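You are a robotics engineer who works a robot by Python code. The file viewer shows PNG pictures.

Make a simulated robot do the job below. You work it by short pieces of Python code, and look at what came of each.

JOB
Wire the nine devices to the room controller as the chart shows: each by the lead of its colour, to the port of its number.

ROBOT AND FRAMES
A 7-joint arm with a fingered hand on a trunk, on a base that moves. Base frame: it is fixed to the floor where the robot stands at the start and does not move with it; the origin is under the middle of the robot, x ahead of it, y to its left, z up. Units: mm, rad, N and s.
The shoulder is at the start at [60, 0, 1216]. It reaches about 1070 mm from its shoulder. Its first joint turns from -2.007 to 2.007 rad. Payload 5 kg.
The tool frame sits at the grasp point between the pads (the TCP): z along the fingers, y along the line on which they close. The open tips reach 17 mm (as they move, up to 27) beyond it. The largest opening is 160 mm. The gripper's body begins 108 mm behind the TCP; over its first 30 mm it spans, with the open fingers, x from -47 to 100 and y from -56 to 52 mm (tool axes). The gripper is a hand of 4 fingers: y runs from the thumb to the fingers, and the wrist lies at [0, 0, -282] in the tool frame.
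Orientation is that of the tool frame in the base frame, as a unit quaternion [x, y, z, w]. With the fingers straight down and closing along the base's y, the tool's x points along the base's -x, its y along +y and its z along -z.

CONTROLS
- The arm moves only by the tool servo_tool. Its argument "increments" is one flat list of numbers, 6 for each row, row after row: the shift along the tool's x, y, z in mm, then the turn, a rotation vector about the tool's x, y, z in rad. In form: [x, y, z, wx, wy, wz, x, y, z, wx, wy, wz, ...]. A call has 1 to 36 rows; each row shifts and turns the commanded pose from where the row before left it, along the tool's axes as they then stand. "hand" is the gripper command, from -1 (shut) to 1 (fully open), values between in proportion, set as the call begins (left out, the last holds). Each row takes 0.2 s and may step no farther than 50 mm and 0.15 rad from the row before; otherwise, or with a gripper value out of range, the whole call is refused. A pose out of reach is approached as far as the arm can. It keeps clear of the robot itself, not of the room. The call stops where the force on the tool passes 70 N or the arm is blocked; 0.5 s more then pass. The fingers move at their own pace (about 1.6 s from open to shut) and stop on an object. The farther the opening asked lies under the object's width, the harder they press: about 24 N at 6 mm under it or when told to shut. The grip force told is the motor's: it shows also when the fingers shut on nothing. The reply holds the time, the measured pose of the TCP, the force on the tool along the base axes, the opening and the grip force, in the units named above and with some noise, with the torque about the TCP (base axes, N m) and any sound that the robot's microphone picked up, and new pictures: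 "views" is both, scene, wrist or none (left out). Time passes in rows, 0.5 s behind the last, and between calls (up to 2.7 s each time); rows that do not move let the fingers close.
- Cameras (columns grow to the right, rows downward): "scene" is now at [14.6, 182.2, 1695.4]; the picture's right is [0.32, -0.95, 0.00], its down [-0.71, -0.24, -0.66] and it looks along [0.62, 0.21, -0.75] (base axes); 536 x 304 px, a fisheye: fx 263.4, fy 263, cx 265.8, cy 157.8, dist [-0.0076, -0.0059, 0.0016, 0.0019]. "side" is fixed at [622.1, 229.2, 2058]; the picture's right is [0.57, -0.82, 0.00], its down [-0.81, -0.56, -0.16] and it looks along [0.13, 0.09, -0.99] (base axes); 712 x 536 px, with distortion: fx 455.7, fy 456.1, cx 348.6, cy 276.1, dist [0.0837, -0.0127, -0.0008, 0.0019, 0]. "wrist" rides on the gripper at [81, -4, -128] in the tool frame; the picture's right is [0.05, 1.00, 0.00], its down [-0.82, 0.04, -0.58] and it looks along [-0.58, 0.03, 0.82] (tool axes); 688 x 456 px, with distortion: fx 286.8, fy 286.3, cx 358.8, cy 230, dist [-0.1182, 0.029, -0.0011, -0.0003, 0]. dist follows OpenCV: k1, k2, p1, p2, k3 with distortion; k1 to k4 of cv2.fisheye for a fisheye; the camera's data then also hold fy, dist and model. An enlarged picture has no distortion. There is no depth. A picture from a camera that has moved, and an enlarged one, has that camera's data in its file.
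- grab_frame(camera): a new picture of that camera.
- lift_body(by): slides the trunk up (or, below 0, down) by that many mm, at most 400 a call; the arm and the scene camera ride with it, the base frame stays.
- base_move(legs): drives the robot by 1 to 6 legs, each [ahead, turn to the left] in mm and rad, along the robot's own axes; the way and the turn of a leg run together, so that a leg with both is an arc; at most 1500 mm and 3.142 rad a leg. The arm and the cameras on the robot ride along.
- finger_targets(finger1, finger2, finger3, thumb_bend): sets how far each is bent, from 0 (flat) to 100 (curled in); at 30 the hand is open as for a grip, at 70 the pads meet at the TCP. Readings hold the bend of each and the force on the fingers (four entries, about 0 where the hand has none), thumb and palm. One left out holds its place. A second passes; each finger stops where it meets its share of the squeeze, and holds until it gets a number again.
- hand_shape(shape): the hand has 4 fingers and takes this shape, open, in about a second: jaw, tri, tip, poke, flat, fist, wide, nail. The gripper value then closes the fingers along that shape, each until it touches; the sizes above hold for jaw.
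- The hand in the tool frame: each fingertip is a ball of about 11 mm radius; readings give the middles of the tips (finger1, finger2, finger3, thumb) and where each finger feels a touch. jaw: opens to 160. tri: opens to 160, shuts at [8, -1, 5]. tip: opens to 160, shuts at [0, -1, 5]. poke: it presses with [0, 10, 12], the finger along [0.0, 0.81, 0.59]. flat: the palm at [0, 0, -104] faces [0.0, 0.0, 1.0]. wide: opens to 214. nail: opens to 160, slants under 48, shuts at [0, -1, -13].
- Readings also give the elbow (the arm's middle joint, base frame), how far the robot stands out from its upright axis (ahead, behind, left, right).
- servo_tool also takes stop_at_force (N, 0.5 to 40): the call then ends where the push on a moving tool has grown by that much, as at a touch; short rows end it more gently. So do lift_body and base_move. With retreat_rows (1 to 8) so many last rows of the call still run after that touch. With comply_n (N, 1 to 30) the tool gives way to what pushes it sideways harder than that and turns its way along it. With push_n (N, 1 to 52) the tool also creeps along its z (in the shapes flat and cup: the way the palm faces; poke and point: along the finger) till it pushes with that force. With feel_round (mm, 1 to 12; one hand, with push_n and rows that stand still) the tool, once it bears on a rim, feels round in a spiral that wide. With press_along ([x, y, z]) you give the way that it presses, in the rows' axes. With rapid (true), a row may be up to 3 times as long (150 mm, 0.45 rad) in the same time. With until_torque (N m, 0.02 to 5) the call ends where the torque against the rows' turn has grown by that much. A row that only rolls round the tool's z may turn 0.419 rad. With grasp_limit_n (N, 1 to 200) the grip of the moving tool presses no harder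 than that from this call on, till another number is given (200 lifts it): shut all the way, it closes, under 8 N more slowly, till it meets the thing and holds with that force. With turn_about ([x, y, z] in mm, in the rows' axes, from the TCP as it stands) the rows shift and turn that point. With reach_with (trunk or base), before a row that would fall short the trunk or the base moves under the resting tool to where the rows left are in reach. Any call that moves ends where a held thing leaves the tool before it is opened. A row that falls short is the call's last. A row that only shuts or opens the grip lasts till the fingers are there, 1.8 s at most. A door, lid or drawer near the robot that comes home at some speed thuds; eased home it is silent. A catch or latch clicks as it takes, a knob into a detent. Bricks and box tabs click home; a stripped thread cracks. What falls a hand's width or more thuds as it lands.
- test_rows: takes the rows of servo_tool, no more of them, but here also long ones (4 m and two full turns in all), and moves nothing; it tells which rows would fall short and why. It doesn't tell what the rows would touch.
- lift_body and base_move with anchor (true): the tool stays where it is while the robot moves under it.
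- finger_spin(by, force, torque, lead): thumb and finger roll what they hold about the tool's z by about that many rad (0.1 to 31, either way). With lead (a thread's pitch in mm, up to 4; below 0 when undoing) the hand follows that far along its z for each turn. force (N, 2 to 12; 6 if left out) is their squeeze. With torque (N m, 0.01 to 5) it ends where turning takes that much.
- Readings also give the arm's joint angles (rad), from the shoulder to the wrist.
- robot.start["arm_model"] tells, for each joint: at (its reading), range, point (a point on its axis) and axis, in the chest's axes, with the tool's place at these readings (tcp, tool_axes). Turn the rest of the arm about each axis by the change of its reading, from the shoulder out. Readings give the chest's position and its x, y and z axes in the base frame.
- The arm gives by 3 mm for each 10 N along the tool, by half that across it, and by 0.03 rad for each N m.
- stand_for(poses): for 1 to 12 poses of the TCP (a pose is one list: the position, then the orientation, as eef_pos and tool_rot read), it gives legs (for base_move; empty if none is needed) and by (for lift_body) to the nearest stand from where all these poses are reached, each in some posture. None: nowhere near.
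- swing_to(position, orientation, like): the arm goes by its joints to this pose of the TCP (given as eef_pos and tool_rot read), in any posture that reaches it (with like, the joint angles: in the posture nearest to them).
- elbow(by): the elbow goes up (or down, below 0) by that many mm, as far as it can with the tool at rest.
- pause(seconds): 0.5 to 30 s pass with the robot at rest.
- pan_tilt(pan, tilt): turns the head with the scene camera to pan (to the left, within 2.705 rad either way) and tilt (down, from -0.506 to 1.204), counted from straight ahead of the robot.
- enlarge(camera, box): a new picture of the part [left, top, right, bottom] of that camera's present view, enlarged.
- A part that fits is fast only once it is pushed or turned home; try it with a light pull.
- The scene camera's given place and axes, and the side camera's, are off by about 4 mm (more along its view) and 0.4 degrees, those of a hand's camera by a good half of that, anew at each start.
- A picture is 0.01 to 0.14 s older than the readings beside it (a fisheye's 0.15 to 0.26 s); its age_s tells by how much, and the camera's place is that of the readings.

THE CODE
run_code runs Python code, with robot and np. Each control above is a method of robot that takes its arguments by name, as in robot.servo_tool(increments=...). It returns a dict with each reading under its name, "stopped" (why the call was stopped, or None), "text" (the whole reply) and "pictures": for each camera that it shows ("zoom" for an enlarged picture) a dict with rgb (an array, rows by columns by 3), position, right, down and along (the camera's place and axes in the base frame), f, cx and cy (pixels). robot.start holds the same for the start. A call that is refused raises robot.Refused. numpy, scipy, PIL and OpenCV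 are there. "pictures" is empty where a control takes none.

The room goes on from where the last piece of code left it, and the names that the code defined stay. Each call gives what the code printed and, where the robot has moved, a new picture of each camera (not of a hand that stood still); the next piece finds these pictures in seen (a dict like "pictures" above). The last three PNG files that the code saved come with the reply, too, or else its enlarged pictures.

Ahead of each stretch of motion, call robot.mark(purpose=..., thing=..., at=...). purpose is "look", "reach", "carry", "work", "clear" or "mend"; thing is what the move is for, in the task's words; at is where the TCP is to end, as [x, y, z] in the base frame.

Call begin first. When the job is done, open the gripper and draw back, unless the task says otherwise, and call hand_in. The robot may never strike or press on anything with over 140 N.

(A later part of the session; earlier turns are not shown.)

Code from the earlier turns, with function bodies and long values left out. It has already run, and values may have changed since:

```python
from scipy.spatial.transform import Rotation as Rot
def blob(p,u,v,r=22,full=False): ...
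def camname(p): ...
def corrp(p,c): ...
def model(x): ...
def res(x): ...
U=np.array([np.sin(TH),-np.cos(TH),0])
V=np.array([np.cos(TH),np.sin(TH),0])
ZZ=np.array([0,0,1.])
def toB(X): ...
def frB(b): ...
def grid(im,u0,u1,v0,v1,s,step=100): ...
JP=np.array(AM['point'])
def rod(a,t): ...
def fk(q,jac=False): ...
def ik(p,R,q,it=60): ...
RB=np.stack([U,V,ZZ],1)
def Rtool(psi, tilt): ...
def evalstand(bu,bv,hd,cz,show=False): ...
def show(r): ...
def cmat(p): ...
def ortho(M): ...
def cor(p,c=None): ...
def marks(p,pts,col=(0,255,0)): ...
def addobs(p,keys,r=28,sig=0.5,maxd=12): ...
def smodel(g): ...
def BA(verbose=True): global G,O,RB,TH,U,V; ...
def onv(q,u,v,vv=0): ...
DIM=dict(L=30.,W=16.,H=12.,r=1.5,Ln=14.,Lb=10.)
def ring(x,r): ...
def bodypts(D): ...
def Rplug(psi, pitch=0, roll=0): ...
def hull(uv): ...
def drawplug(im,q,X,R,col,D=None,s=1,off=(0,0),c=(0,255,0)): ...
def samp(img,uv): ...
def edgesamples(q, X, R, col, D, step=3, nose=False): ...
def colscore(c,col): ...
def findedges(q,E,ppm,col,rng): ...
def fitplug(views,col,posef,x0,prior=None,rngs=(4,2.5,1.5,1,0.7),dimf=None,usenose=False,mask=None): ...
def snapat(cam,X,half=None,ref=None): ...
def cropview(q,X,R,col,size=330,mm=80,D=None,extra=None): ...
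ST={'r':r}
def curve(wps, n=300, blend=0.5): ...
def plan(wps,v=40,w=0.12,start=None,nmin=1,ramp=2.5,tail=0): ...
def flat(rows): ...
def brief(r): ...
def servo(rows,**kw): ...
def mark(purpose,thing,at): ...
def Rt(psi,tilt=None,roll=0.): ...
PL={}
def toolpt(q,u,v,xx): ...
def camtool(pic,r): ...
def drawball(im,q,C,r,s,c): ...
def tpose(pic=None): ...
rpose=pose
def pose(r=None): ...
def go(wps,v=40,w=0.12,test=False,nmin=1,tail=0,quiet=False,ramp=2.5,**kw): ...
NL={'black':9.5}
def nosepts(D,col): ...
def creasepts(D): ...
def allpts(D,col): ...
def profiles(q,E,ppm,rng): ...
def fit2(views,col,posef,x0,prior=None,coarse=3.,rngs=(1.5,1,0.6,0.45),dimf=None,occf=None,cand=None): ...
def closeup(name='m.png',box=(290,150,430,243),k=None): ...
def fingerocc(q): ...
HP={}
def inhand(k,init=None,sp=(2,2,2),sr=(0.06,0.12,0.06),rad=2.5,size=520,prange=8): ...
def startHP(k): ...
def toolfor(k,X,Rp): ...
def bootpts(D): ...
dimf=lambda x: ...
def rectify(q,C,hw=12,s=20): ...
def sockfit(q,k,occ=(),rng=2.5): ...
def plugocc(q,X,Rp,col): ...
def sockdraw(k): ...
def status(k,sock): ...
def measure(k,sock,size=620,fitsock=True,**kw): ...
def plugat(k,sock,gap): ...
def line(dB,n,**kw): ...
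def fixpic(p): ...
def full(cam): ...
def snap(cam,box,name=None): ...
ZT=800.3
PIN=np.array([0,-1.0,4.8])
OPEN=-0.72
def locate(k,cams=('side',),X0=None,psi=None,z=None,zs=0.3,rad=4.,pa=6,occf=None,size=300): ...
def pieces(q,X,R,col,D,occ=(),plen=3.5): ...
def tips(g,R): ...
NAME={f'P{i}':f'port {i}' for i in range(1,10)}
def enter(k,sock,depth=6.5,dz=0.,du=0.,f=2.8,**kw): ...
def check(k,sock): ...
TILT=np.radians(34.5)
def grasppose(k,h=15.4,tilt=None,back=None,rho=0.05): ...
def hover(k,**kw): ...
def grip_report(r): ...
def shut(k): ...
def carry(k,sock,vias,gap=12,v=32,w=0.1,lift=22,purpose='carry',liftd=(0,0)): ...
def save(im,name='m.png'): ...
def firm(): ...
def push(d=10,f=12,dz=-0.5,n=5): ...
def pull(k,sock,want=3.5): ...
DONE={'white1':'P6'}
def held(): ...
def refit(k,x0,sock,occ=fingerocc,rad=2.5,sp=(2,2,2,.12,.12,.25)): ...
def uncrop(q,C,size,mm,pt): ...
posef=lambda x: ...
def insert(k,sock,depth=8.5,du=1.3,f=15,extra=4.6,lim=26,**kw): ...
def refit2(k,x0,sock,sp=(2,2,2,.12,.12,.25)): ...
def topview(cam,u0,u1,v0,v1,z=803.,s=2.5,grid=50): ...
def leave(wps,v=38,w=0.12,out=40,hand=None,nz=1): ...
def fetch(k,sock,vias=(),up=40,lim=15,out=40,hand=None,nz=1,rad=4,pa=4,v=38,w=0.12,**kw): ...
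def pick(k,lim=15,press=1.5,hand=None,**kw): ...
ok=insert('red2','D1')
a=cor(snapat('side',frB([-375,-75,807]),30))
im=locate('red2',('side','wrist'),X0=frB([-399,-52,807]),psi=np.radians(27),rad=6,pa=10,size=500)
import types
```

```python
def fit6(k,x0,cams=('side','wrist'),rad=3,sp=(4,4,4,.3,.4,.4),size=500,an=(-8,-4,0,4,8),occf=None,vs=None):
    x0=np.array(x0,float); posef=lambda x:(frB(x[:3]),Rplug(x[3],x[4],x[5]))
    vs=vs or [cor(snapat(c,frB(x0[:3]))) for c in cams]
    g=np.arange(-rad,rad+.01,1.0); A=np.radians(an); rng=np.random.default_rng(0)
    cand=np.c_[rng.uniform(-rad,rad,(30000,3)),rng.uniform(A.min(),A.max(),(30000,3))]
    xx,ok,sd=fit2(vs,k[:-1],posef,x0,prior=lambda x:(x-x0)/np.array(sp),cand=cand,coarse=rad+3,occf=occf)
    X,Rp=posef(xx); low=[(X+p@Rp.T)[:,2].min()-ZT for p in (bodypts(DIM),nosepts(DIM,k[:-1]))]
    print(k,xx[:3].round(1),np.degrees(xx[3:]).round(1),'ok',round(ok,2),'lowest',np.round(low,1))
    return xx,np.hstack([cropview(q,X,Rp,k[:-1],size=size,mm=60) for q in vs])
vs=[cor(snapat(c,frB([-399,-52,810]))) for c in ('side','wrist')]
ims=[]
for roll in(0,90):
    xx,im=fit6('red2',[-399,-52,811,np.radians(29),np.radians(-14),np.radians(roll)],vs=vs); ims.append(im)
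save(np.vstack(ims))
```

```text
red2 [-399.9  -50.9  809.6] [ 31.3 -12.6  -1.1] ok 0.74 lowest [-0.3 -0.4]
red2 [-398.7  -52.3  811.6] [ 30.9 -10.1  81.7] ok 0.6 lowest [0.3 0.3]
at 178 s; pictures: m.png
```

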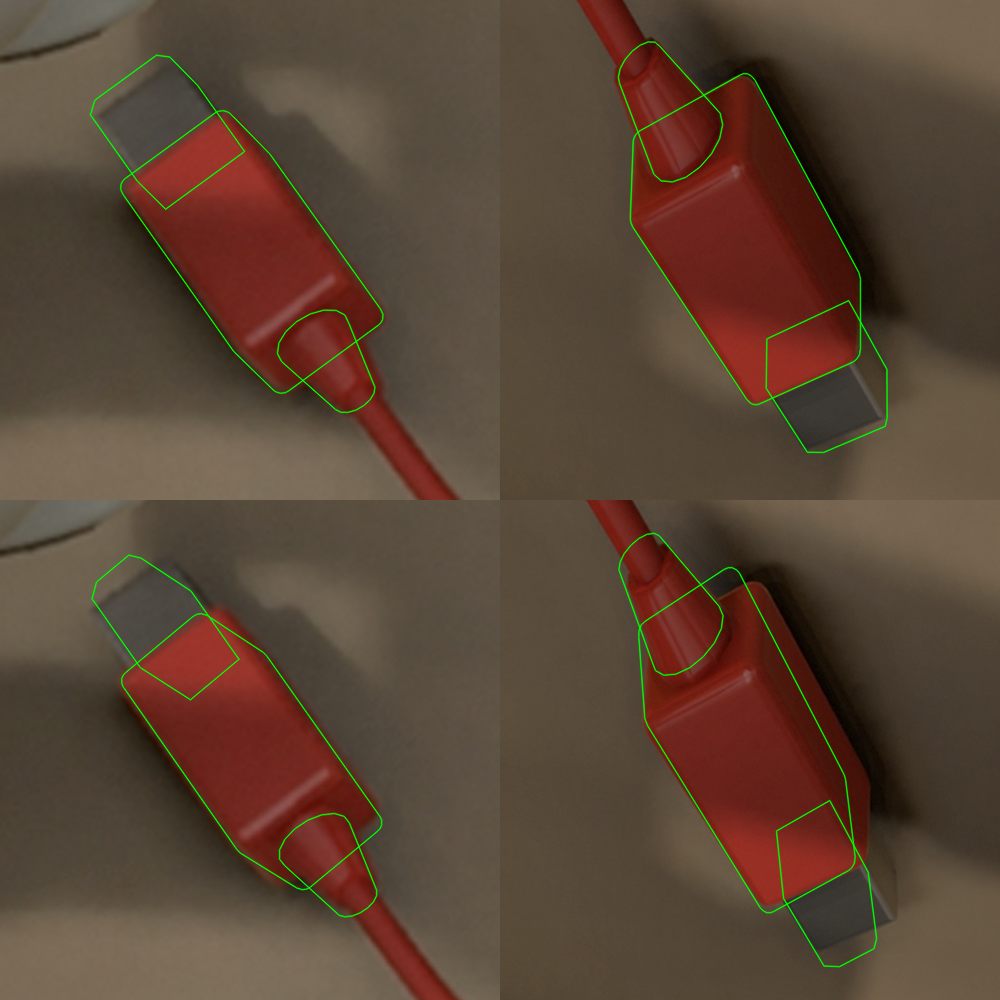

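```python
XR=xx=np.array([-399.9,-50.9,809.6,np.radians(31.3),np.radians(-12.6),0])
def gp(u,v,psi,z=815.7,rho=0.05,tilt=None):
    psi=np.radians(psi); hd=Rplug(psi)[:,0]; R=Rot.from_rotvec(-rho*hd).as_matrix()@Rt(psi,tilt,-0.065); return frB([u,v,z])-11*hd-R@PIN,R
PS={'red2':gp(-400,-51,31),'D1':gp(-416,-12,0,954,0.15),'purple1':gp(237,-112,-17),'D3':gp(-208,-12,0,954),'blue1':gp(-296,-222,91),'white2':gp(126,-110,-13),'D9':gp(416,-12,0,954,-0.05),'green2':gp(-455,-252,53),'green1':gp(-427,-196,75),'P7':gp(80,-12,0,854),'P9':gp(160,-12,0,854),'D5':gp(0,-12,0,954),'D8':gp(312,-12,0,954),'pink1':gp(321,-200,82),'pink2':gp(314,-247,82),'black1':gp(372,-352,-127),'black2':gp(345,-387,-127),'orange2':gp(-145,-105,55)}
PSIs={'red2':31,'purple1':-17,'blue1':91,'white2':-13,'green2':53,'green1':75,'pink1':82,'pink2':82,'black1':-127,'black2':-127,'orange2':55}
def chest(bu,bv,hd,cz): return frB([bu,bv,cz]),Rplug(hd)
def evs(bu,bv,hd,cz,names=None):
    c,Rc=chest(bu,bv,hd,cz); loc=lambda p,R:(Rc.T@(p-c),Rc.T@R)
    qh,e=ik(*loc(*gp(0,-150,0,900)),np.array([0.3,0.4,0.7,1.7,-0.7,0.7,-1.4]))
    for k in names or PS:
        p,R=PS[k]; q=qh; p0,R0=gp(0,-150,0,900); dv=Rot.from_matrix(R@R0.T).as_rotvec()
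        for s in np.linspace(0,1,13)[1:]: q,e=ik(*loc(p0*(1-s)+p*s,Rot.from_rotvec(dv*s).as_matrix()@R0),q,30)
        print(f'{k:8s}',q.round(2),round(e,3))
print(toB(np.array([387.7,-60.9,916.9])))
for st in [(21,-817,0,917),(21,-775,0,1040),(-25,-775,0.3,917)]:
    print(st); evs(*st)
```

```text
[  17.04 -820.21  916.9 ]
(21, -817, 0, 917)
red2     [-0.12  0.79  0.67  1.33 -0.92  0.71 -1.34] 0.0
D1       [-0.58  1.03  0.46  0.41 -1.33  1.6  -1.35] 0.0
purple1  [ 0.75  0.4   0.49  1.88 -0.51  0.38 -1.4 ] 0.0
D3       [ 0.01  0.57  0.61  1.28 -0.98  1.04 -1.14] 0.0
blue1    [ 0.52  0.8   1.14  1.68 -0.45  0.97 -2.95] 0.0
white2   [ 0.55  0.34  0.46  1.96 -0.66  0.36 -1.14] 0.0
D9       [ 0.85  0.92  0.64  0.68 -0.5   1.37 -2.5 ] 0.0
green2   [-0.04  0.54  0.83  1.81 -0.72  0.46 -1.48] 0.0
green1   [ 0.18  0.8   1.03  1.57 -0.58  0.75 -2.34] 0.0
P7       [ 0.56  0.54  0.62  1.6  -0.6   0.6  -1.54] 0.0
P9       [ 0.71  0.59  0.65  1.54 -0.52  0.63 -1.76] 0.0
D5       [ 0.45  0.46  0.66  1.46 -0.67  0.86 -1.51] 0.0
D8       [ 0.86  0.68  0.68  1.14 -0.47  1.03 -2.22] 0.0
pink1    [ 1.21  1.37  1.59  0.96 -1.57  2.19 -3.  ] 0.946
pink2    [ 1.37  1.39  1.66  1.19 -1.57  2.14 -3.  ] 0.84
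black1   [ 0.59  0.46  0.25  1.74 -1.16  1.46  0.19] 0.0
black2   [ 0.63  0.37  0.31  1.89 -1.16  1.43  0.26] 0.0
orange2  [ 0.7   0.73  1.05  1.7  -0.45  0.72 -2.49] 0.0
(21, -775, 0, 1040)
red2     [-0.27  0.82  0.43  1.55 -0.98  0.37 -0.98] 0.0
D1       [-0.58  0.84  0.26  1.05 -1.09  1.12 -0.86] 0.0
purple1  [ 0.47  0.5   0.11  2.06 -0.79 -0.03 -0.88] 0.0
D3       [-0.13  0.52  0.36  1.62 -0.92  0.66 -0.83] 0.0
blue1    [ 0.61  1.14  1.27  1.89 -1.    0.79 -2.53] 0.0
white2   [-0.02  0.47 -0.21  2.15 -0.75 -0.11 -0.69] 0.0
D9       [ 1.16  0.97  0.97  1.17 -0.68  0.98 -2.28] 0.0
green2   [-0.43  0.58  0.38  1.98 -1.01  0.06 -0.88] 0.0
green1   [ 0.23  1.    1.07  1.77 -1.02  0.52 -1.91] 0.0
P7       [ 0.5   0.6   0.48  1.84 -0.79  0.24 -1.17] 0.0
P9       [ 0.75  0.68  0.63  1.78 -0.77  0.3  -1.4 ] 0.0
D5       [ 0.43  0.45  0.57  1.78 -0.71  0.48 -1.23] 0.0
D8       [ 1.1   0.75  0.9   1.5  -0.65  0.7  -1.98] 0.0
pink1    [ 1.38  1.54  1.55  1.22 -1.57  1.95 -3.  ] 0.82
pink2    [ 1.51  1.55  1.57  1.4  -1.57  1.92 -3.  ] 0.759
black1   [ 0.06  0.62 -0.45  1.93 -0.73  0.93  0.29] 0.0
black2   [ 0.01  0.54 -0.46  2.07 -0.77  0.89  0.38] 0.0
orange2  [ 0.79  0.98  1.12  1.91 -0.96  0.5  -2.05] 0.0
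(-25, -775, 0.3, 917)
red2     [ 0.23  0.6   0.55  1.6  -0.66  0.52 -1.42] 0.0
D1       [-0.04  0.71  0.57  1.05 -1.26  1.35 -1.05] 0.0
purple1  [ 1.1   0.36  0.37  1.91 -0.06  0.35 -1.92] 0.0
D3       [ 0.45  0.4   0.58  1.52 -0.8   0.89 -1.2 ] 0.0
blue1    [ 1.06  0.76  1.26  1.86 -0.45  0.95 -3.  ] 0.0
white2   [ 0.93  0.27  0.38  2.03 -0.21  0.3  -1.64] 0.0
D9       [ 1.14  0.94  0.35  0.56 -0.25  1.5  -2.72] 0.0
green2   [ 0.31  0.32  0.74  2.04 -0.2   0.32 -1.87] 0.0
green1   [ 0.51  0.54  0.81  1.8  -0.01  0.65 -2.75] 0.0
P7       [ 0.91  0.44  0.48  1.7  -0.24  0.53 -1.9 ] 0.0
P9       [ 1.03  0.51  0.48  1.61 -0.15  0.6  -2.13] 0.0
D5       [ 0.82  0.33  0.54  1.6  -0.38  0.77 -1.75] 0.0
D8       [ 1.14  0.62  0.42  1.14 -0.18  1.06 -2.49] 0.0
pink1    [ 1.55  1.33  1.48  0.85 -1.58  2.29 -3.  ] 1.173
pink2    [ 1.72  1.35  1.58  1.09 -1.57  2.23 -3.  ] 1.058
black1   [ 1.16  0.46  0.42  1.77 -1.26  1.42  0.16] 0.0
black2   [ 1.29  0.38  0.55  1.92 -1.28  1.4   0.23] 0.0
orange2  [ 1.    0.51  0.78  1.83  0.09  0.73 -3.  ] 0.0
at 178 s; pictures: none, as the robot has not moved
```

```python
PS['D1']=gp(-416,-12,0,950,0.15,np.radians(40)); PS['D1b']=gp(-416,-12,0,954,0.15)
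evs(6,-780,0.55,917,['red2','D1','D1b','purple1','D3','blue1','white2','D9','green2','green1','P7','D5','orange2'])
print(TILT)
```

```text
red2     [ 0.38  0.62  0.45  1.53 -0.56  0.54 -1.49] 0.0
D1       [ 0.11  0.68  0.4   1.09 -1.2   1.19 -0.95] 0.0
D1b      [ 0.1   0.75  0.4   0.93 -1.15  1.35 -1.12] 0.0
purple1  [ 1.2   0.35  0.24  1.9   0.01  0.35 -1.94] 0.0
D3       [ 0.54  0.41  0.41  1.46 -0.72  0.89 -1.23] 0.0
blue1    [ 1.24  0.76  1.21  1.82 -0.43  0.95 -3.  ] 0.0
white2   [ 1.01  0.28  0.23  2.01 -0.16  0.3  -1.64] 0.0
D9       [ 1.33  0.91  0.21  0.6  -0.12  1.47 -2.73] 0.0
green2   [ 0.44  0.35  0.63  1.98 -0.18  0.34 -1.89] 0.0
green1   [ 0.65  0.55  0.71  1.74  0.03  0.67 -2.78] 0.0
P7       [ 1.02  0.44  0.34  1.67 -0.15  0.53 -1.93] 0.0
D5       [ 0.9   0.33  0.37  1.56 -0.33  0.77 -1.77] 0.0
orange2  [ 1.15  0.5   0.7   1.8   0.13  0.74 -3.  ] 0.0
0.6021385919380436
at 178 s; pictures: none, as the robot has not moved
```

```python
PL['red2']=(frB(XR[:3]),XR[3]); PR={'red2':(XR[4],0.)}
def startHP(k):
    p,R=tpose(); X,psi=PL[k]; HP[k]=(R.T@(X-p),R.T@Rplug(psi,*PR.get(k,(0,0))))
def enter(k,sock,depth=6.5,dz=0.,du=0.,f=2.8,**kw):
    off=du*U+dz*ZZ
    a=toolfor(k,plugat(k,sock,5)+off,Rplug(0)); b=toolfor(k,plugat(k,sock,-depth)+off,Rplug(0))
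    t=robot.test_rows(increments=flat(plan([a,(b[0]+V*25,b[1])],10,0.05)))
    assert 'every row is in reach' in t['text'],t['text']
    mark('work',f'{k[:-1]} lead into '+NAME[sock],toolfor(k,plugat(k,sock,-NL.get(k[:-1],14)),Rplug(0))[0])
    r=go([a,b],v=3.5,w=0.02,ramp=1.0,stop_at_force=f,tail=1,**kw)
    return check(k,sock)
T28=np.radians(28)
mark('mend','red lead, fallen plug for KEY CARD',grasppose('red2',tilt=T28)[0])
r=robot.base_move(legs=[[42,0.55]],anchor=True); ST['r']=r; brief(r); print(toB(np.array(r['chest position'])),r['stands out'])
if not r['stopped']:
    h,R=hover('red2',tilt=T28); p,R0=rpose(); print(tips(*grasppose('red2',tilt=T28)))
    r=go([(frB([-408,-80,915]),Rt(np.radians(15),np.radians(32),-0.03)),(h+[0,0,25]-4*U,R),(h,R)],v=30,w=0.1,tail=1,test=True,hand=OPEN,grasp_limit_n=200)
    xx,im=fit6('red2',XR,cams=('wrist',),sp=(2,2,1,.05,.05,.05),an=(-4,4),rad=3); save(im)
```

```text
t=179.3 tcpB=[-418.41  -47.69  958.  ] F_B=[ 1.25 -0.69 -0.3 ] w=127.6 gf=0.1 ff=[0.0, 0.0, 0.1, 0.1, 0.1, 0.0] q=[-0.65  1.2   0.19  0.02 -1.21  1.89 -1.59] stop=None
   > cut short: leg 1
[  16.93 -815.61  917.3 ] [822.0, 302.0, 553.0, 345.0]
{'f1': array([-479.84, -158.72,  820.05]), 'f3': array([-508.57, -114.18,  848.18]), 'cam': array([-317.69, -179.  ,  868.45])}
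11 would fall short: row 1, 2, 3, 4, 5, 6, 7, 8, 9 (row 1: joint 4 at its end (1 is at the shoulder); short by 5.0 mm and 0.017 rad; another posture of the arm reaches the last pose; with reach_with the robot looks for a place from which the rows are in reach)
fingertips at the last pose, as now bent (base frame): [[558.0, 739.0, 845.0], [679.0, 739.0, 844.0], [572.0, 790.0, 874.0], [700.0, 733.0, 844.0]]
red2 [-398.9  -51.4  811.3] [ 31.  -13.1  -3.3] ok 0.77 lowest [1.1 0.9]
at 179 s; pictures: scene, wrist, side, m.png
```

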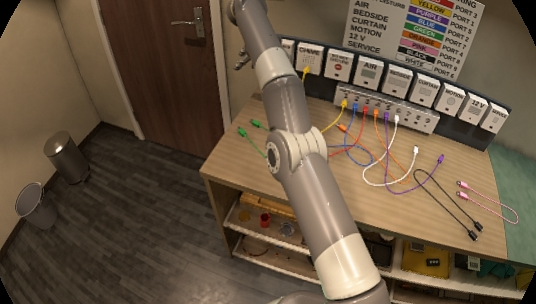

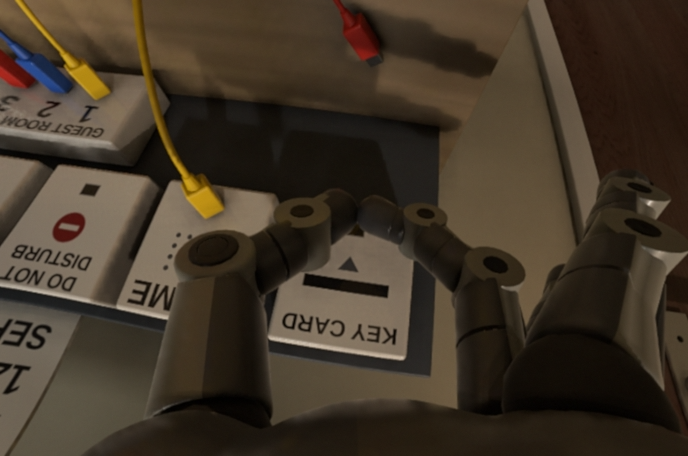

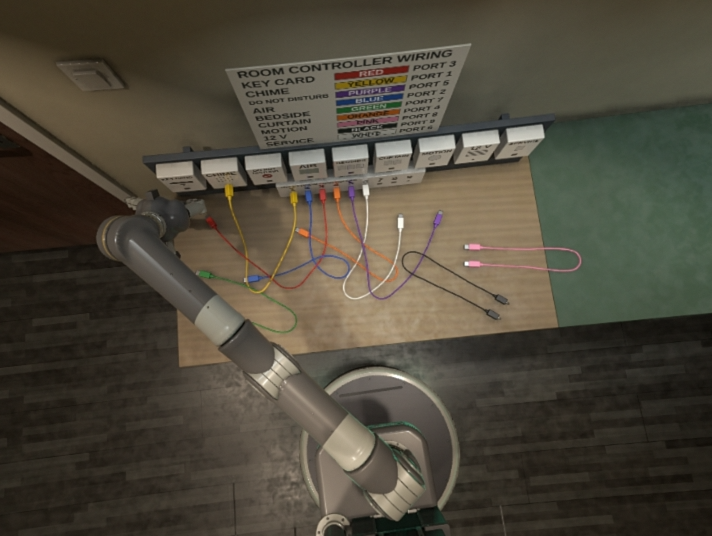

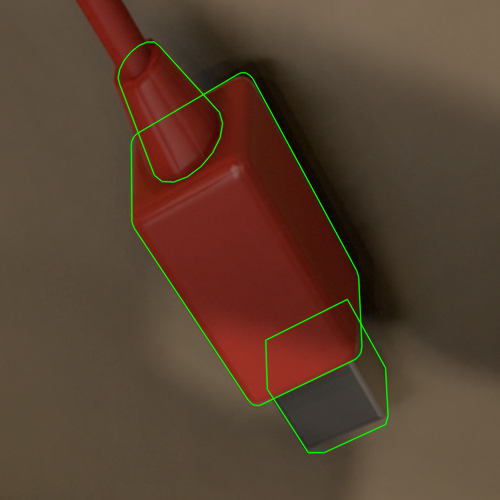

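```python
r=ST['r']; q0=np.array(r['joint angles']); c=np.array(r['chest position']); Rc=np.array(r['chest axes']).T
print(q0, Rot.from_matrix(Rplug(0).T@Rc).as_rotvec())
for j4 in (0,0.02,0.05,0.1,0.15,0.2,0.3,0.5):
    q=q0.copy(); q[3]=j4; p,R=fk(q); print(j4,np.linalg.norm(p-282*R[:,2]-JP[1]).round(1),end='; ')
print()
def simswing(p1,R1,seed,r=None,n=8):
    r=r or ST['r']; q0=np.array(r['joint angles']); c=np.array(r['chest position']); Rc=np.array(r['chest axes']).T
    q1,e=ik(Rc.T@(p1-c),Rc.T@R1,seed,200); print(q1.round(2),e)
    for s in np.linspace(0,1,n+1):
        p,R=fk(q0*(1-s)+q1*s); p=c+Rc@p; R=Rc@R
        print(round(s,2),toB(p).round(0),{k:v.round(0) for k,v in tips(p,R).items()})
    return q1
h,R=hover('red2',tilt=T28)
q1=simswing(h+[0,0,45]-8*U-8*V,R,[-0.2,0.8,0.5,1.2,-1.0,0.8,-1.3])
```

```text
[-0.65  1.2   0.19  0.02 -1.21  1.89 -1.59] [-0.    0.    0.03]
0 780.0; 0.02 780.8; 0.05 781.8; 0.1 783.0; 0.15 783.8; 0.2 784.0; 0.3 783.1; 0.5 775.4; 
[-0.13  0.75  0.67  1.16 -0.84  1.05 -1.59] 1.0496473259027432e-05
0.0 [-420.  -47.  957.] {'f1': array([-543.,  -81.,  939.]), 'f3': array([-547.,  -29.,  970.]), 'cam': array([-424., -188.,  997.])}
0.12 [-404.  -28.  943.] {'f1': array([-525.,  -69.,  926.]), 'f3': array([-532.,  -17.,  955.]), 'cam': array([-401., -168.,  989.])}
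0.25 [-392.  -16.  931.] {'f1': array([-510.,  -65.,  916.]), 'f3': array([-521.,  -13.,  943.]), 'cam': array([-380., -154.,  980.])}
0.38 [-385.  -11.  920.] {'f1': array([-500.,  -69.,  907.]), 'f3': array([-513.,  -16.,  933.]), 'cam': array([-363., -147.,  972.])}
0.5 [-382.  -13.  911.] {'f1': array([-492.,  -79.,  901.]), 'f3': array([-509.,  -27.,  927.]), 'cam': array([-349., -146.,  964.])}
0.62 [-382.  -21.  903.] {'f1': array([-487.,  -95.,  897.]), 'f3': array([-507.,  -44.,  922.]), 'cam': array([-338., -150.,  957.])}
0.75 [-385.  -35.  898.] {'f1': array([-485., -116.,  894.]), 'f3': array([-508.,  -68.,  920.]), 'cam': array([-330., -161.,  951.])}
0.88 [-390.  -54.  894.] {'f1': array([-483., -144.,  892.]), 'f3': array([-509.,  -97.,  919.]), 'cam': array([-324., -176.,  945.])}
1.0 [-396.  -79.  890.] {'f1': array([-482., -175.,  890.]), 'f3': array([-511., -131.,  919.]), 'cam': array([-320., -196.,  939.])}
at 179 s; pictures: none, as the robot has not moved
```

```python
p,R0=rpose()
for b,Rg in (([-412,-85,935],Rt(np.radians(8),np.radians(35),-0.12)),([-410,-100,925],Rt(np.radians(12),np.radians(33),-0.08))):
    q1=simswing(frB(b),Rg,[-0.5,0.9,0.3,0.8,-1.15,1.4,-1.3],n=6); print()
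```

```text
[-0.28  0.63  0.52  1.23 -0.92  0.96 -1.02] 0.0001631779577310735
0.0 [-420.  -47.  957.] {'f1': array([-543.,  -81.,  939.]), 'f3': array([-547.,  -29.,  970.]), 'cam': array([-424., -188.,  997.])}
0.17 [-407.  -26.  955.] {'f1': array([-530.,  -61.,  939.]), 'f3': array([-534.,  -10.,  970.]), 'cam': array([-409., -167.,  995.])}
0.33 [-400.  -16.  953.] {'f1': array([-522.,  -54.,  940.]), 'f3': array([-527.,   -4.,  971.]), 'cam': array([-397., -158.,  992.])}
0.5 [-398.  -17.  950.] {'f1': array([-520.,  -60.,  941.]), 'f3': array([-525.,   -9.,  973.]), 'cam': array([-389., -159.,  987.])}
0.67 [-401.  -29.  947.] {'f1': array([-521.,  -77.,  943.]), 'f3': array([-527.,  -27.,  976.]), 'cam': array([-384., -171.,  982.])}
0.83 [-406.  -52.  942.] {'f1': array([-524., -105.,  944.]), 'f3': array([-530.,  -56.,  977.]), 'cam': array([-382., -193.,  975.])}
1.0 [-412.  -85.  935.] {'f1': array([-527., -143.,  942.]), 'f3': array([-534.,  -95.,  977.]), 'cam': array([-379., -225.,  965.])}

[-0.27  0.62  0.53  1.26 -0.9   0.98 -1.08] 3.1366414445016647e-06
0.0 [-420.  -47.  957.] {'f1': array([-543.,  -81.,  939.]), 'f3': array([-547.,  -29.,  970.]), 'cam': array([-424., -188.,  997.])}
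0.17 [-407.  -27.  953.] {'f1': array([-530.,  -64.,  937.]), 'f3': array([-534.,  -13.,  968.]), 'cam': array([-408., -169.,  995.])}
0.33 [-400.  -19.  949.] {'f1': array([-522.,  -60.,  936.]), 'f3': array([-527.,   -9.,  967.]), 'cam': array([-395., -160.,  991.])}
0.5 [-399.  -23.  945.] {'f1': array([-519.,  -69.,  935.]), 'f3': array([-526.,  -18.,  966.]), 'cam': array([-386., -164.,  986.])}
0.67 [-401.  -38.  940.] {'f1': array([-519.,  -90.,  935.]), 'f3': array([-527.,  -39.,  967.]), 'cam': array([-380., -178.,  979.])}
0.83 [-406.  -64.  934.] {'f1': array([-521., -122.,  934.]), 'f3': array([-530.,  -72.,  966.]), 'cam': array([-376., -203.,  971.])}
1.0 [-410. -100.  925.] {'f1': array([-522., -163.,  930.]), 'f3': array([-533., -114.,  962.]), 'cam': array([-372., -238.,  961.])}
at 179 s; pictures: none, as the robot has not moved
```

```python
dsh=(c+Rc@JP[1])-(p-282*R0[:,2]); dsh/=np.linalg.norm(dsh)
for d in (np.array([0,-8,0.]),np.array([0,-15,-5.])):
    q1=simswing(p+RB@d,R0,q0+[0.1,-0.2,0.1,0.5,0.05,-0.3,0.2],n=4); print()
for rows in ([np.r_[R0.T@dsh*30,0,0,0]]*3,[np.r_[R0.T@dsh*10,0,0,0]]*6):
    print(robot.test_rows(increments=flat(rows))['text'])
```

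```text
[-0.58  0.94  0.28  0.52 -1.16  1.63 -1.32] 1.845103858780624e-05
0.0 [-420.  -47.  957.] {'f1': array([-543.,  -81.,  939.]), 'f3': array([-547.,  -29.,  970.]), 'cam': array([-424., -188.,  997.])}
0.25 [-419.  -44.  958.] {'f1': array([-542.,  -77.,  940.]), 'f3': array([-545.,  -26.,  971.]), 'cam': array([-424., -186.,  999.])}
0.5 [-418.  -45.  959.] {'f1': array([-541.,  -78.,  941.]), 'f3': array([-545.,  -26.,  972.]), 'cam': array([-424., -186., 1000.])}
0.75 [-418.  -49.  959.] {'f1': array([-541.,  -82.,  941.]), 'f3': array([-545.,  -30.,  972.]), 'cam': array([-423., -190., 1000.])}
1.0 [-418.  -56.  958.] {'f1': array([-542.,  -90.,  941.]), 'f3': array([-545.,  -38.,  972.]), 'cam': array([-423., -197.,  999.])}

[-0.57  0.9   0.29  0.62 -1.15  1.58 -1.26] 1.5761094886456033e-05
0.0 [-420.  -47.  957.] {'f1': array([-543.,  -81.,  939.]), 'f3': array([-547.,  -29.,  970.]), 'cam': array([-424., -188.,  997.])}
0.25 [-418.  -44.  957.] {'f1': array([-542.,  -77.,  940.]), 'f3': array([-545.,  -25.,  970.]), 'cam': array([-424., -185.,  998.])}
0.5 [-418.  -46.  957.] {'f1': array([-541.,  -78.,  939.]), 'f3': array([-545.,  -27.,  970.]), 'cam': array([-424., -187.,  998.])}
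0.75 [-418.  -52.  955.] {'f1': array([-541.,  -85.,  938.]), 'f3': array([-545.,  -33.,  968.]), 'cam': array([-424., -193.,  996.])}
1.0 [-418.  -63.  953.] {'f1': array([-542.,  -97.,  936.]), 'f3': array([-545.,  -45.,  967.]), 'cam': array([-423., -204.,  994.])}

would fall short: row 1, 2, 3 (row 1: joint 4 at its end (1 is at the shoulder); short by 30.0 mm and 0.0 rad; another posture of the arm reaches the last pose; with reach_with the robot looks for a place from which the rows are in reach)
fingertips at the last pose, as now bent (base frame): [[564.0, 764.0, 908.0], [666.0, 699.0, 923.0], [600.0, 800.0, 939.0], [679.0, 683.0, 926.0]]
would fall short: row 1, 2, 3, 4, 5, 6 (row 1: joint 4 at its end (1 is at the shoulder); short by 10.0 mm and 0.0 rad; another posture of the arm reaches the last pose; with reach_with the robot looks for a place from which the rows are in reach)
fingertips at the last pose, as now bent (base frame): [[568.0, 792.0, 919.0], [670.0, 726.0, 934.0], [605.0, 828.0, 950.0], [684.0, 711.0, 937.0]]
at 179 s; pictures: scene, wrist, side
```

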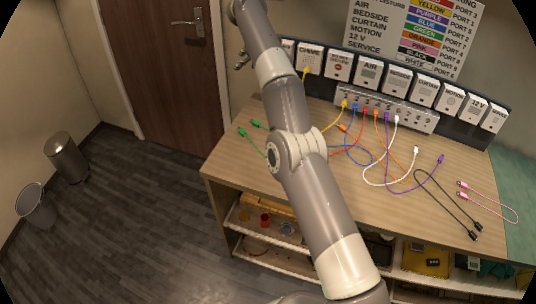

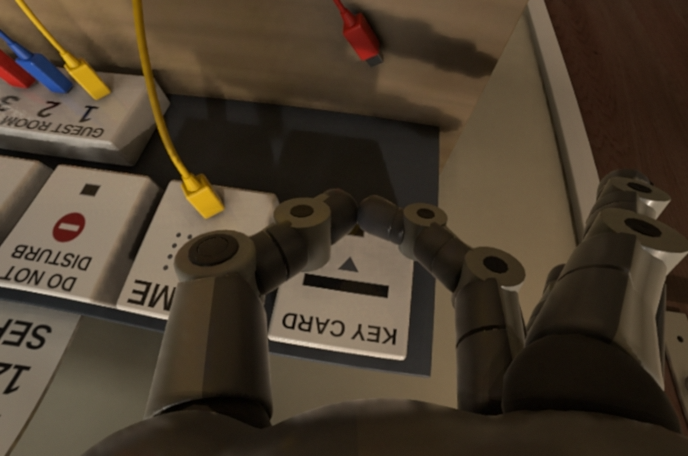

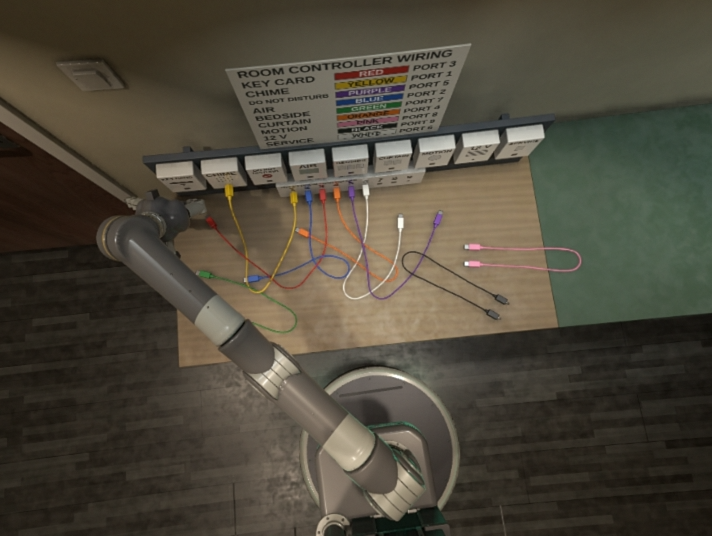

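```python
pt=p+RB@np.array([0,-18,-6.]); q1,e=ik(Rc.T@(pt-c),Rc.T@R0,q1,200)
r=robot.swing_to(position=[float(a) for a in pt],orientation=[float(a) for a in Rot.from_matrix(R0).as_quat()],like=[float(a) for a in q1]); ST['r']=r; brief(r)
if r['joint angles'][3]>0.45:
    r=robot.base_move(legs=[[38,0.5]],anchor=True); ST['r']=r; brief(r); print(toB(np.array(r['chest position'])),r['stands out'],r['robot x, y, heading'])
    if not r['stopped']:
        h,R=hover('red2',tilt=T28)
        r=go([(frB([-408,-82,915]),Rt(np.radians(15),np.radians(32),-0.03)),(h+[0,0,25]-4*U,R),(h,R)],v=30,w=0.1,tail=1,test=True,hand=OPEN,grasp_limit_n=200)
        xx,im=fit6('red2',XR,cams=('wrist',),sp=(2,2,1,.05,.05,.05),an=(-4,4),rad=3); save(im)
```

```text
t=181.3 tcpB=[-418.46  -66.19  952.  ] F_B=[ 0.24 -0.34  0.1 ] w=127.5 gf=0.0 ff=[0.1, 0.0, 0.0, 0.0, 0.0, 0.1] q=[-0.57  0.9   0.3   0.63 -1.17  1.58 -1.25] stop=None
t=186.2 tcpB=[-423.57  -69.17  951.8 ] F_B=[0.63 0.12 0.1 ] w=127.5 gf=0.1 ff=[0.0, 0.0, 0.1, 0.0, 0.0, 0.0] q=[-0.03  0.69  0.23  1.   -1.02  1.38 -1.12] stop=None
[   7.4  -781.75  918.5 ] [928.0, 302.0, 345.0, 345.0] [411.3, -28.1, 1.255]
t=188.7 tcpB=[-388.5  -70.9  846.2] F_B=[ 1.03 -0.5   0.2 ] w=22.6 gf=0.0 ff=[0.1, 0.1, 0.0, 0.0, 0.1, 0.1] q=[ 0.42  0.64  0.56  1.41 -0.65  0.82 -1.59] stop=None
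   > joints allow a turn about the tool's z of: [5.76, -1.571]
   err [-0.75  0.61  0.68] [0.74 2.11 4.03] rows 11 eef-cam [ 0.27 -0.22  0.14]
red2 [-401.6  -49.4  809.3] [32.1 -9.3  0.1] ok 0.83 lowest [0.2 0.9]
at 189 s; pictures: scene, wrist, side, m.png
```

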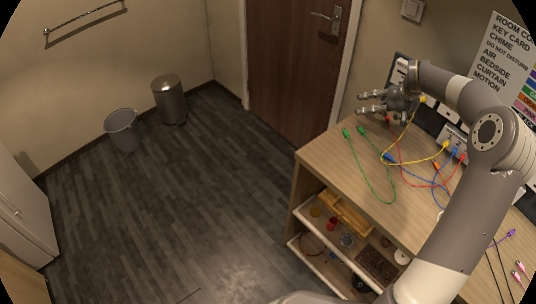

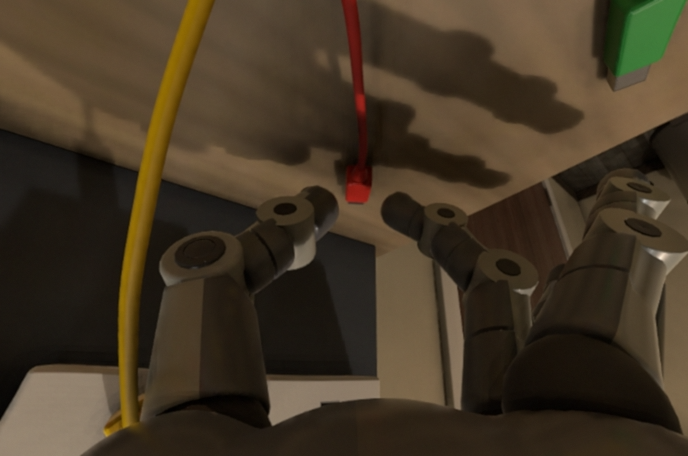

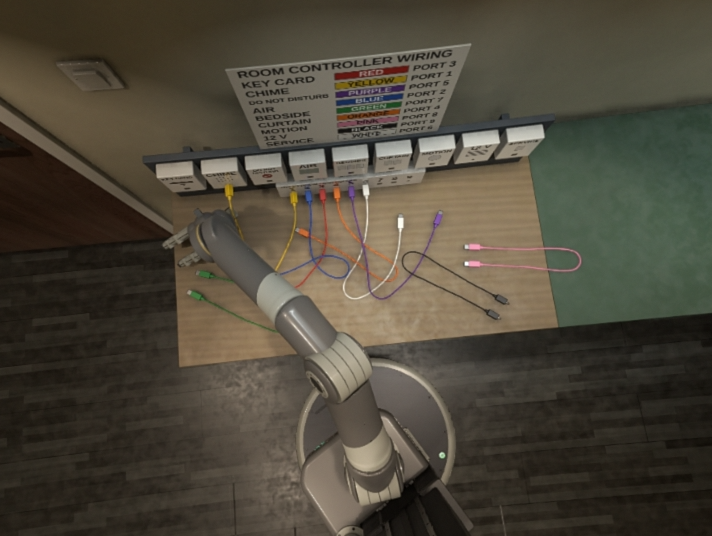

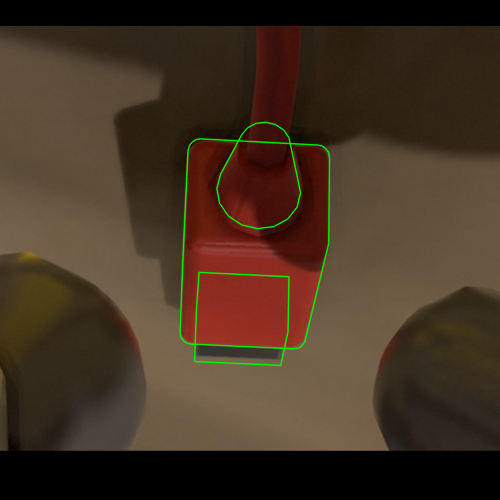

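```python
PL['red2']=(frB([-401.1,-50.0,809.3]),np.radians(32)); PR['red2']=(np.radians(-10),0.)
im1=pick('red2',lim=16,tilt=T28,press=0.8); print(held()); save(im1,'a.png')
if held():
    im=carry('red2','D1',vias=[(-402,-62,880,24),(-412,-66,928,8),(-416,-56,943,1)],v=26,w=0.09,lift=24,liftd=(2,-4),purpose='mend')
    save(im); print(held())
```

```text
t=190.6 tcpB=[-392.75  -61.91  820.4 ] F_B=[ 0.52 -0.32  3.3 ] w=22.8 gf=0.0 ff=[0.0, 0.1, 0.1, 0.0, 3.7, 0.0] q=[ 0.41  0.69  0.54  1.39 -0.66  0.78 -1.58] stop=None
   > touch: [-, -, -, [8.2, -26.2, 19.1]]
   > joints allow a turn about the tool's z of: [5.76, -1.571]
   err [1.73 0.14 1.03] [2.36 0.73 0.18] rows 9 eef-cam [ 0.35 -0.31  0.22]
t=191.5 tcpB=[-392.27  -61.66  820.3 ] F_B=[ 1.36 -0.12  4.5 ] w=132.3 gf=7.6 ff=[0.0, 6.4, 0.1, 0.1, 9.9, 0.0] q=[ 0.4   0.69  0.54  1.39 -0.66  0.78 -1.58] stop=None
   > mean force: [1.08, -0.53, 3.24]
   > touch: [-, [0.9, 8.5, 3.8], -, [2.5, -12.4, 9.8]]
[[29.9, 125.0, -15.7], [-0.3, 16.2, 3.7], [-29.8, 124.4, -15.2], [-1.0, -18.1, 3.7]] [1.0, 68.0, 2.0, 67.0]
   contact below ball centres [0.7, 7.0]
red2 in hand [-7.24 -0.13 16.34] d [-0.08  1.37 -0.24] [-0.56  0.7   3.05] ok 0.7 sd [0.89 0.12 0.3 ] [0.53 0.2  0.32] | B [-400.39  -49.62  809.06] yaw,pitch,roll [ 35.1 -10.7  -0. ]
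True
t=194.5 tcpB=[-419.46  -56.98  950.  ] F_B=[ 0.52 -1.38 -0.2 ] w=132.3 gf=6.0 ff=[0.0, 6.4, 0.1, 0.0, 6.4, 0.0] q=[-0.04  0.58  0.16  1.22 -0.95  1.06 -0.84] stop=None
   > touch: [-, [0.0, 8.0, 4.5], -, [0.5, -7.8, 4.1]]
   > joints allow a turn about the tool's z of: [5.061, -2.269]
   err [-3.32  0.48 -2.59] [-3.48 -3.92 -3.4 ] rows 13 eef-cam [ 0.26 -0.2  -0.04]
[[29.9, 125.0, -15.7], [-0.3, 16.2, 3.7], [-29.8, 124.4, -15.2], [-1.0, -18.1, 3.7]]
   contact below ball centres [0.9, 1.2]
red2 in hand [-7.19 -0.17 14.56] d [-1.16 -0.03  1.36] [-1.17  0.91 -0.15] ok 1.0 sd [0.65 0.07 0.23] [0.43 0.17 0.3 ] | B [-419.21  -42.09  943.13] yaw,pitch,roll [-0.35 -1.11 -1.4 ]
   socket offset [-0.3  -0.15] 0.74 0.67
   nose tip vs socket (u,v,z) [ -2.73 -12.71  -2.71]
True
at 195 s; pictures: scene, wrist, side, a.png, m.png
```

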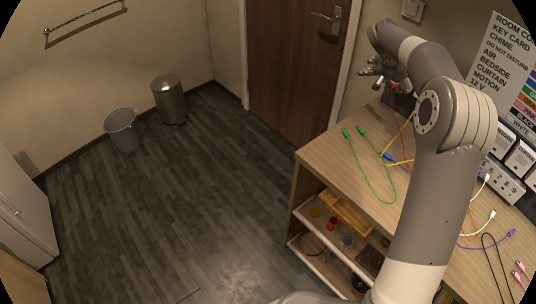

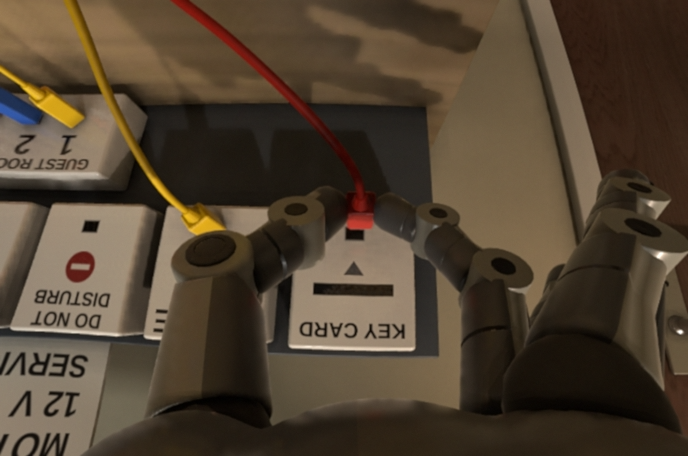

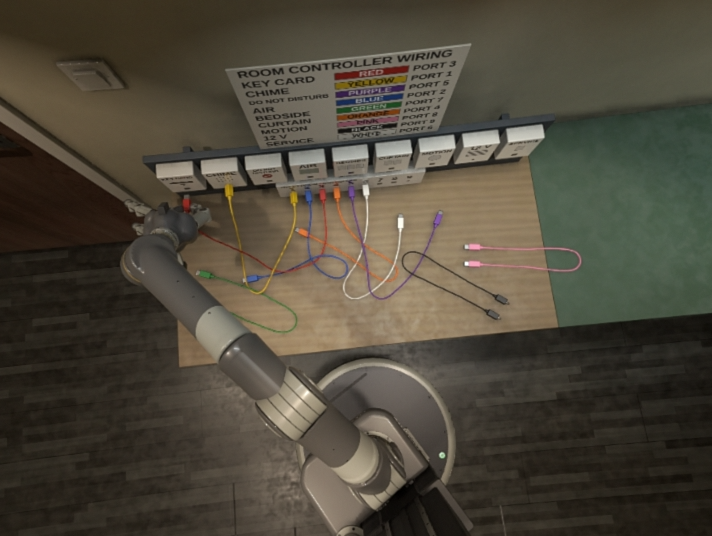

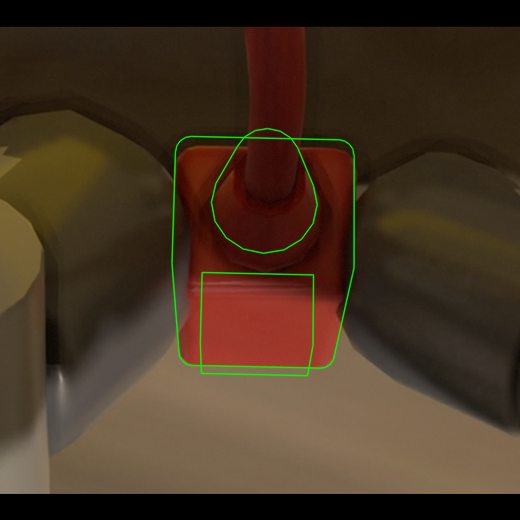

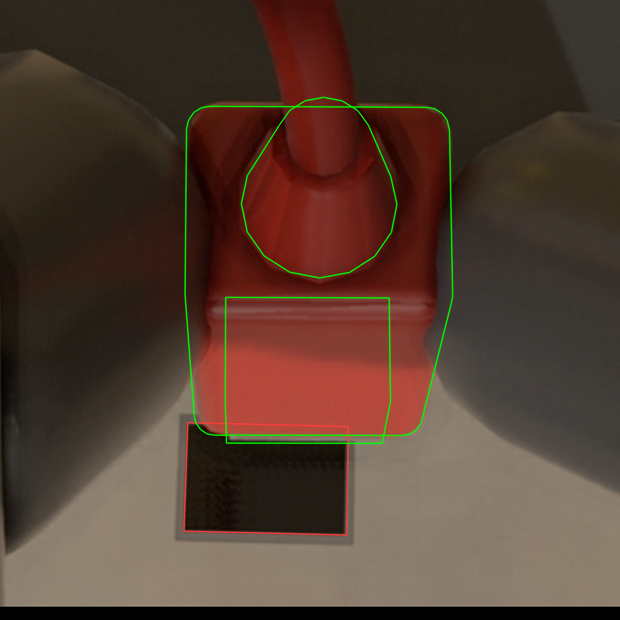

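```python
ok=insert('red2','D1'); print(ok)
if ok: print(pull('red2','D1',want=6)); DONE['red2']='D1'
```

```text
t=196.7 tcpB=[-415.19  -38.04  953.5 ] F_B=[ 0.21 -2.96 -0.2 ] w=132.3 gf=7.1 ff=[0.0, 6.7, 0.0, 0.0, 6.7, 0.0] q=[-0.01  0.6   0.17  1.19 -0.93  1.01 -0.85] stop=None
   > touch: [-, [0.4, 7.9, 4.3], -, [0.0, -7.8, 4.1]]
   > joints allow a turn about the tool's z of: [4.887, -2.269]
   err [ 1.2  -2.42  1.46] [ 0.32 -0.01  5.23] rows 9 eef-cam [0.17 0.09 0.14]
red2 in hand [-6.79 -0.02 14.41] d [-0.4   0.16 -0.14] [0.47 0.78 0.79] ok 0.95 sd [0.61 0.08 0.2 ] [0.44 0.19 0.32] | B [-415.32  -23.71  946.6 ] yaw,pitch,roll [ 1.09 -0.76  0.47]
   nose tip vs socket (u,v,z) [0.43 5.66 0.94]
   contact below ball centres [1.2, 0.6]
   nose tip vs socket (u,v,z) [0.43 5.66 0.94]
t=197.7 tcpB=[-414.4   -36.21  953.2 ] F_B=[ 0.66 -3.36 -0.8 ] w=130.3 gf=12.5 ff=[0.0, 12.6, 0.0, 0.0, 13.4, 0.0] q=[-0.01  0.6   0.17  1.19 -0.93  1.01 -0.84] stop=None
   > mean force: [-1.97, -1.89, -0.25]
   > touch: [-, [0.1, 12.0, 4.9], -, [-0.5, -3.3, 4.6]]
   contact below ball centres [0.8, 0.2]
t=199.1 tcpB=[-414.77  -30.85  953.5 ] F_B=[  2.33 -16.07   0.  ] w=129.4 gf=16.3 ff=[0.0, 13.7, 0.0, 0.0, 18.0, 0.0] q=[ 0.    0.62  0.17  1.16 -0.92  1.02 -0.87] stop=None
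   > touch: [-, [-0.2, 12.5, 3.6], -, [0.2, -4.0, 3.8]]
   > joints allow a turn about the tool's z of: [4.887, -2.094]
   contact below ball centres [-1.1, 0.4]
[[29.0, 125.6, -15.9], [0.1, 19.6, 5.1], [-30.2, 125.5, -16.3], [-0.2, -14.3, 3.2]]
red2 in hand [-5.92  2.13 13.78] d [-1.    2.19 -0.04] [ 0.76  0.69 -1.1 ] ok 0.84 sd [0.75 0.09 0.23] [0.64 0.2  0.39] | B [-417.39  -17.79  946.66] yaw,pitch,roll [-0.02 -1.79  1.27]
   nose tip vs socket (u,v,z) [-1.08 11.58  0.48]
False
at 199 s; pictures: scene, wrist, side, m.png
```

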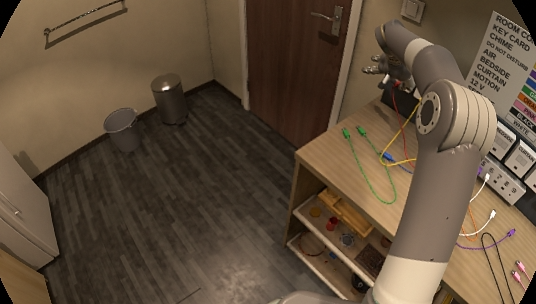

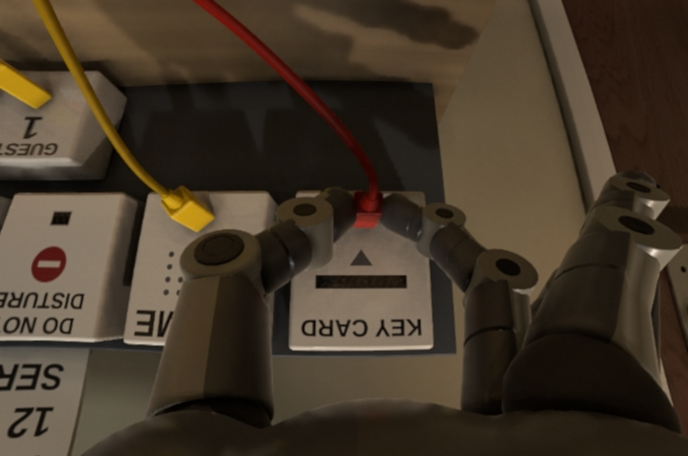

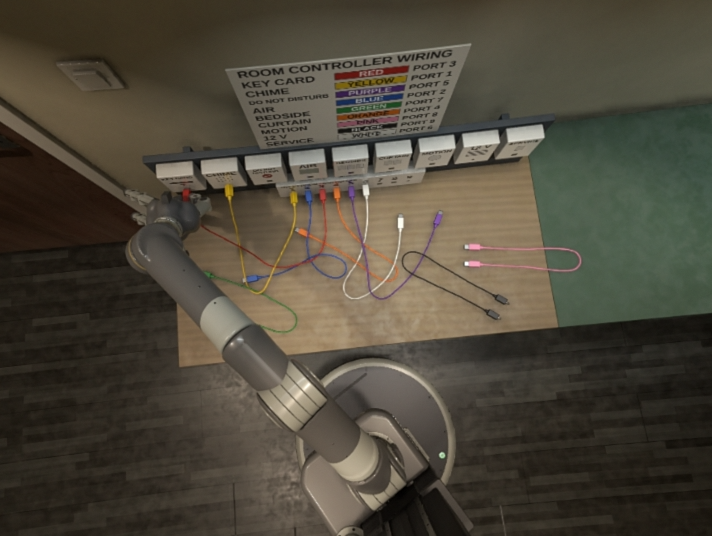

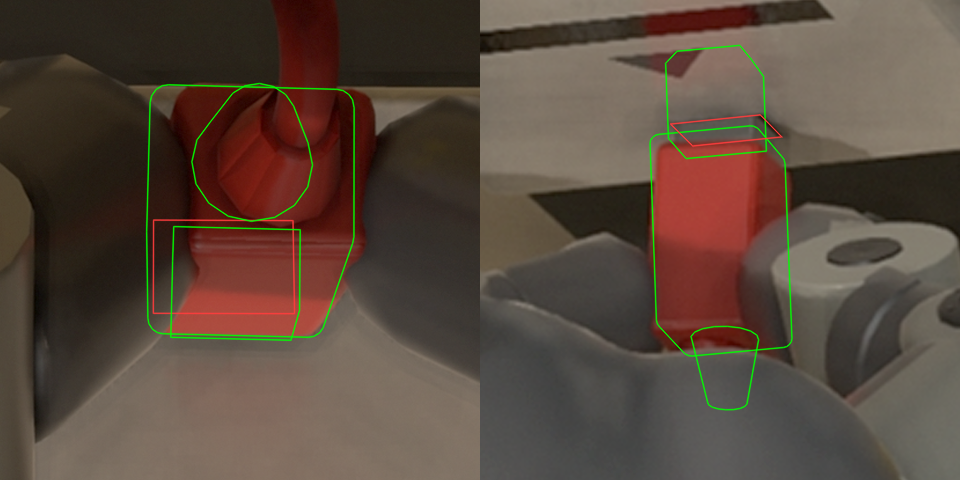

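```python
r=line([2.2,2.5,0.2],4,stop_at_force=9); grip_report(r); print(r['fingertips']); save(check('red2','D1'))
```

```text
t=200.2 tcpB=[-413.26  -27.13  953.9 ] F_B=[  1.39 -13.8   -0.2 ] w=129.3 gf=14.7 ff=[0.0, 13.9, 0.0, 0.0, 16.3, 0.0] q=[ 0.01  0.63  0.17  1.15 -0.92  1.02 -0.88] stop=None
   > touch: [-, [0.1, 11.5, 4.3], -, [0.0, -4.2, 3.9]]
   > joints allow a turn about the tool's z of: [4.887, -2.094]
   > heard: snap
   contact below ball centres [-0.4, 1.0]
[[29.0, 125.6, -15.9], [0.1, 19.6, 5.1], [-30.2, 125.5, -16.3], [-0.6, -13.3, 2.7]]
red2 in hand [-5.84  3.26 13.6 ] d [-0.16  1.13  0.1 ] [-1.6  -0.12 -1.8 ] ok 0.98 sd [0.69 0.1  0.21] [0.74 0.21 0.39] | B [-416.78  -13.97  946.83] yaw,pitch,roll [-1.84 -1.5  -0.48]
   nose tip vs socket (u,v,z) [ 0.45 15.39  0.79]
at 200 s; pictures: scene, wrist, side, m.png
```

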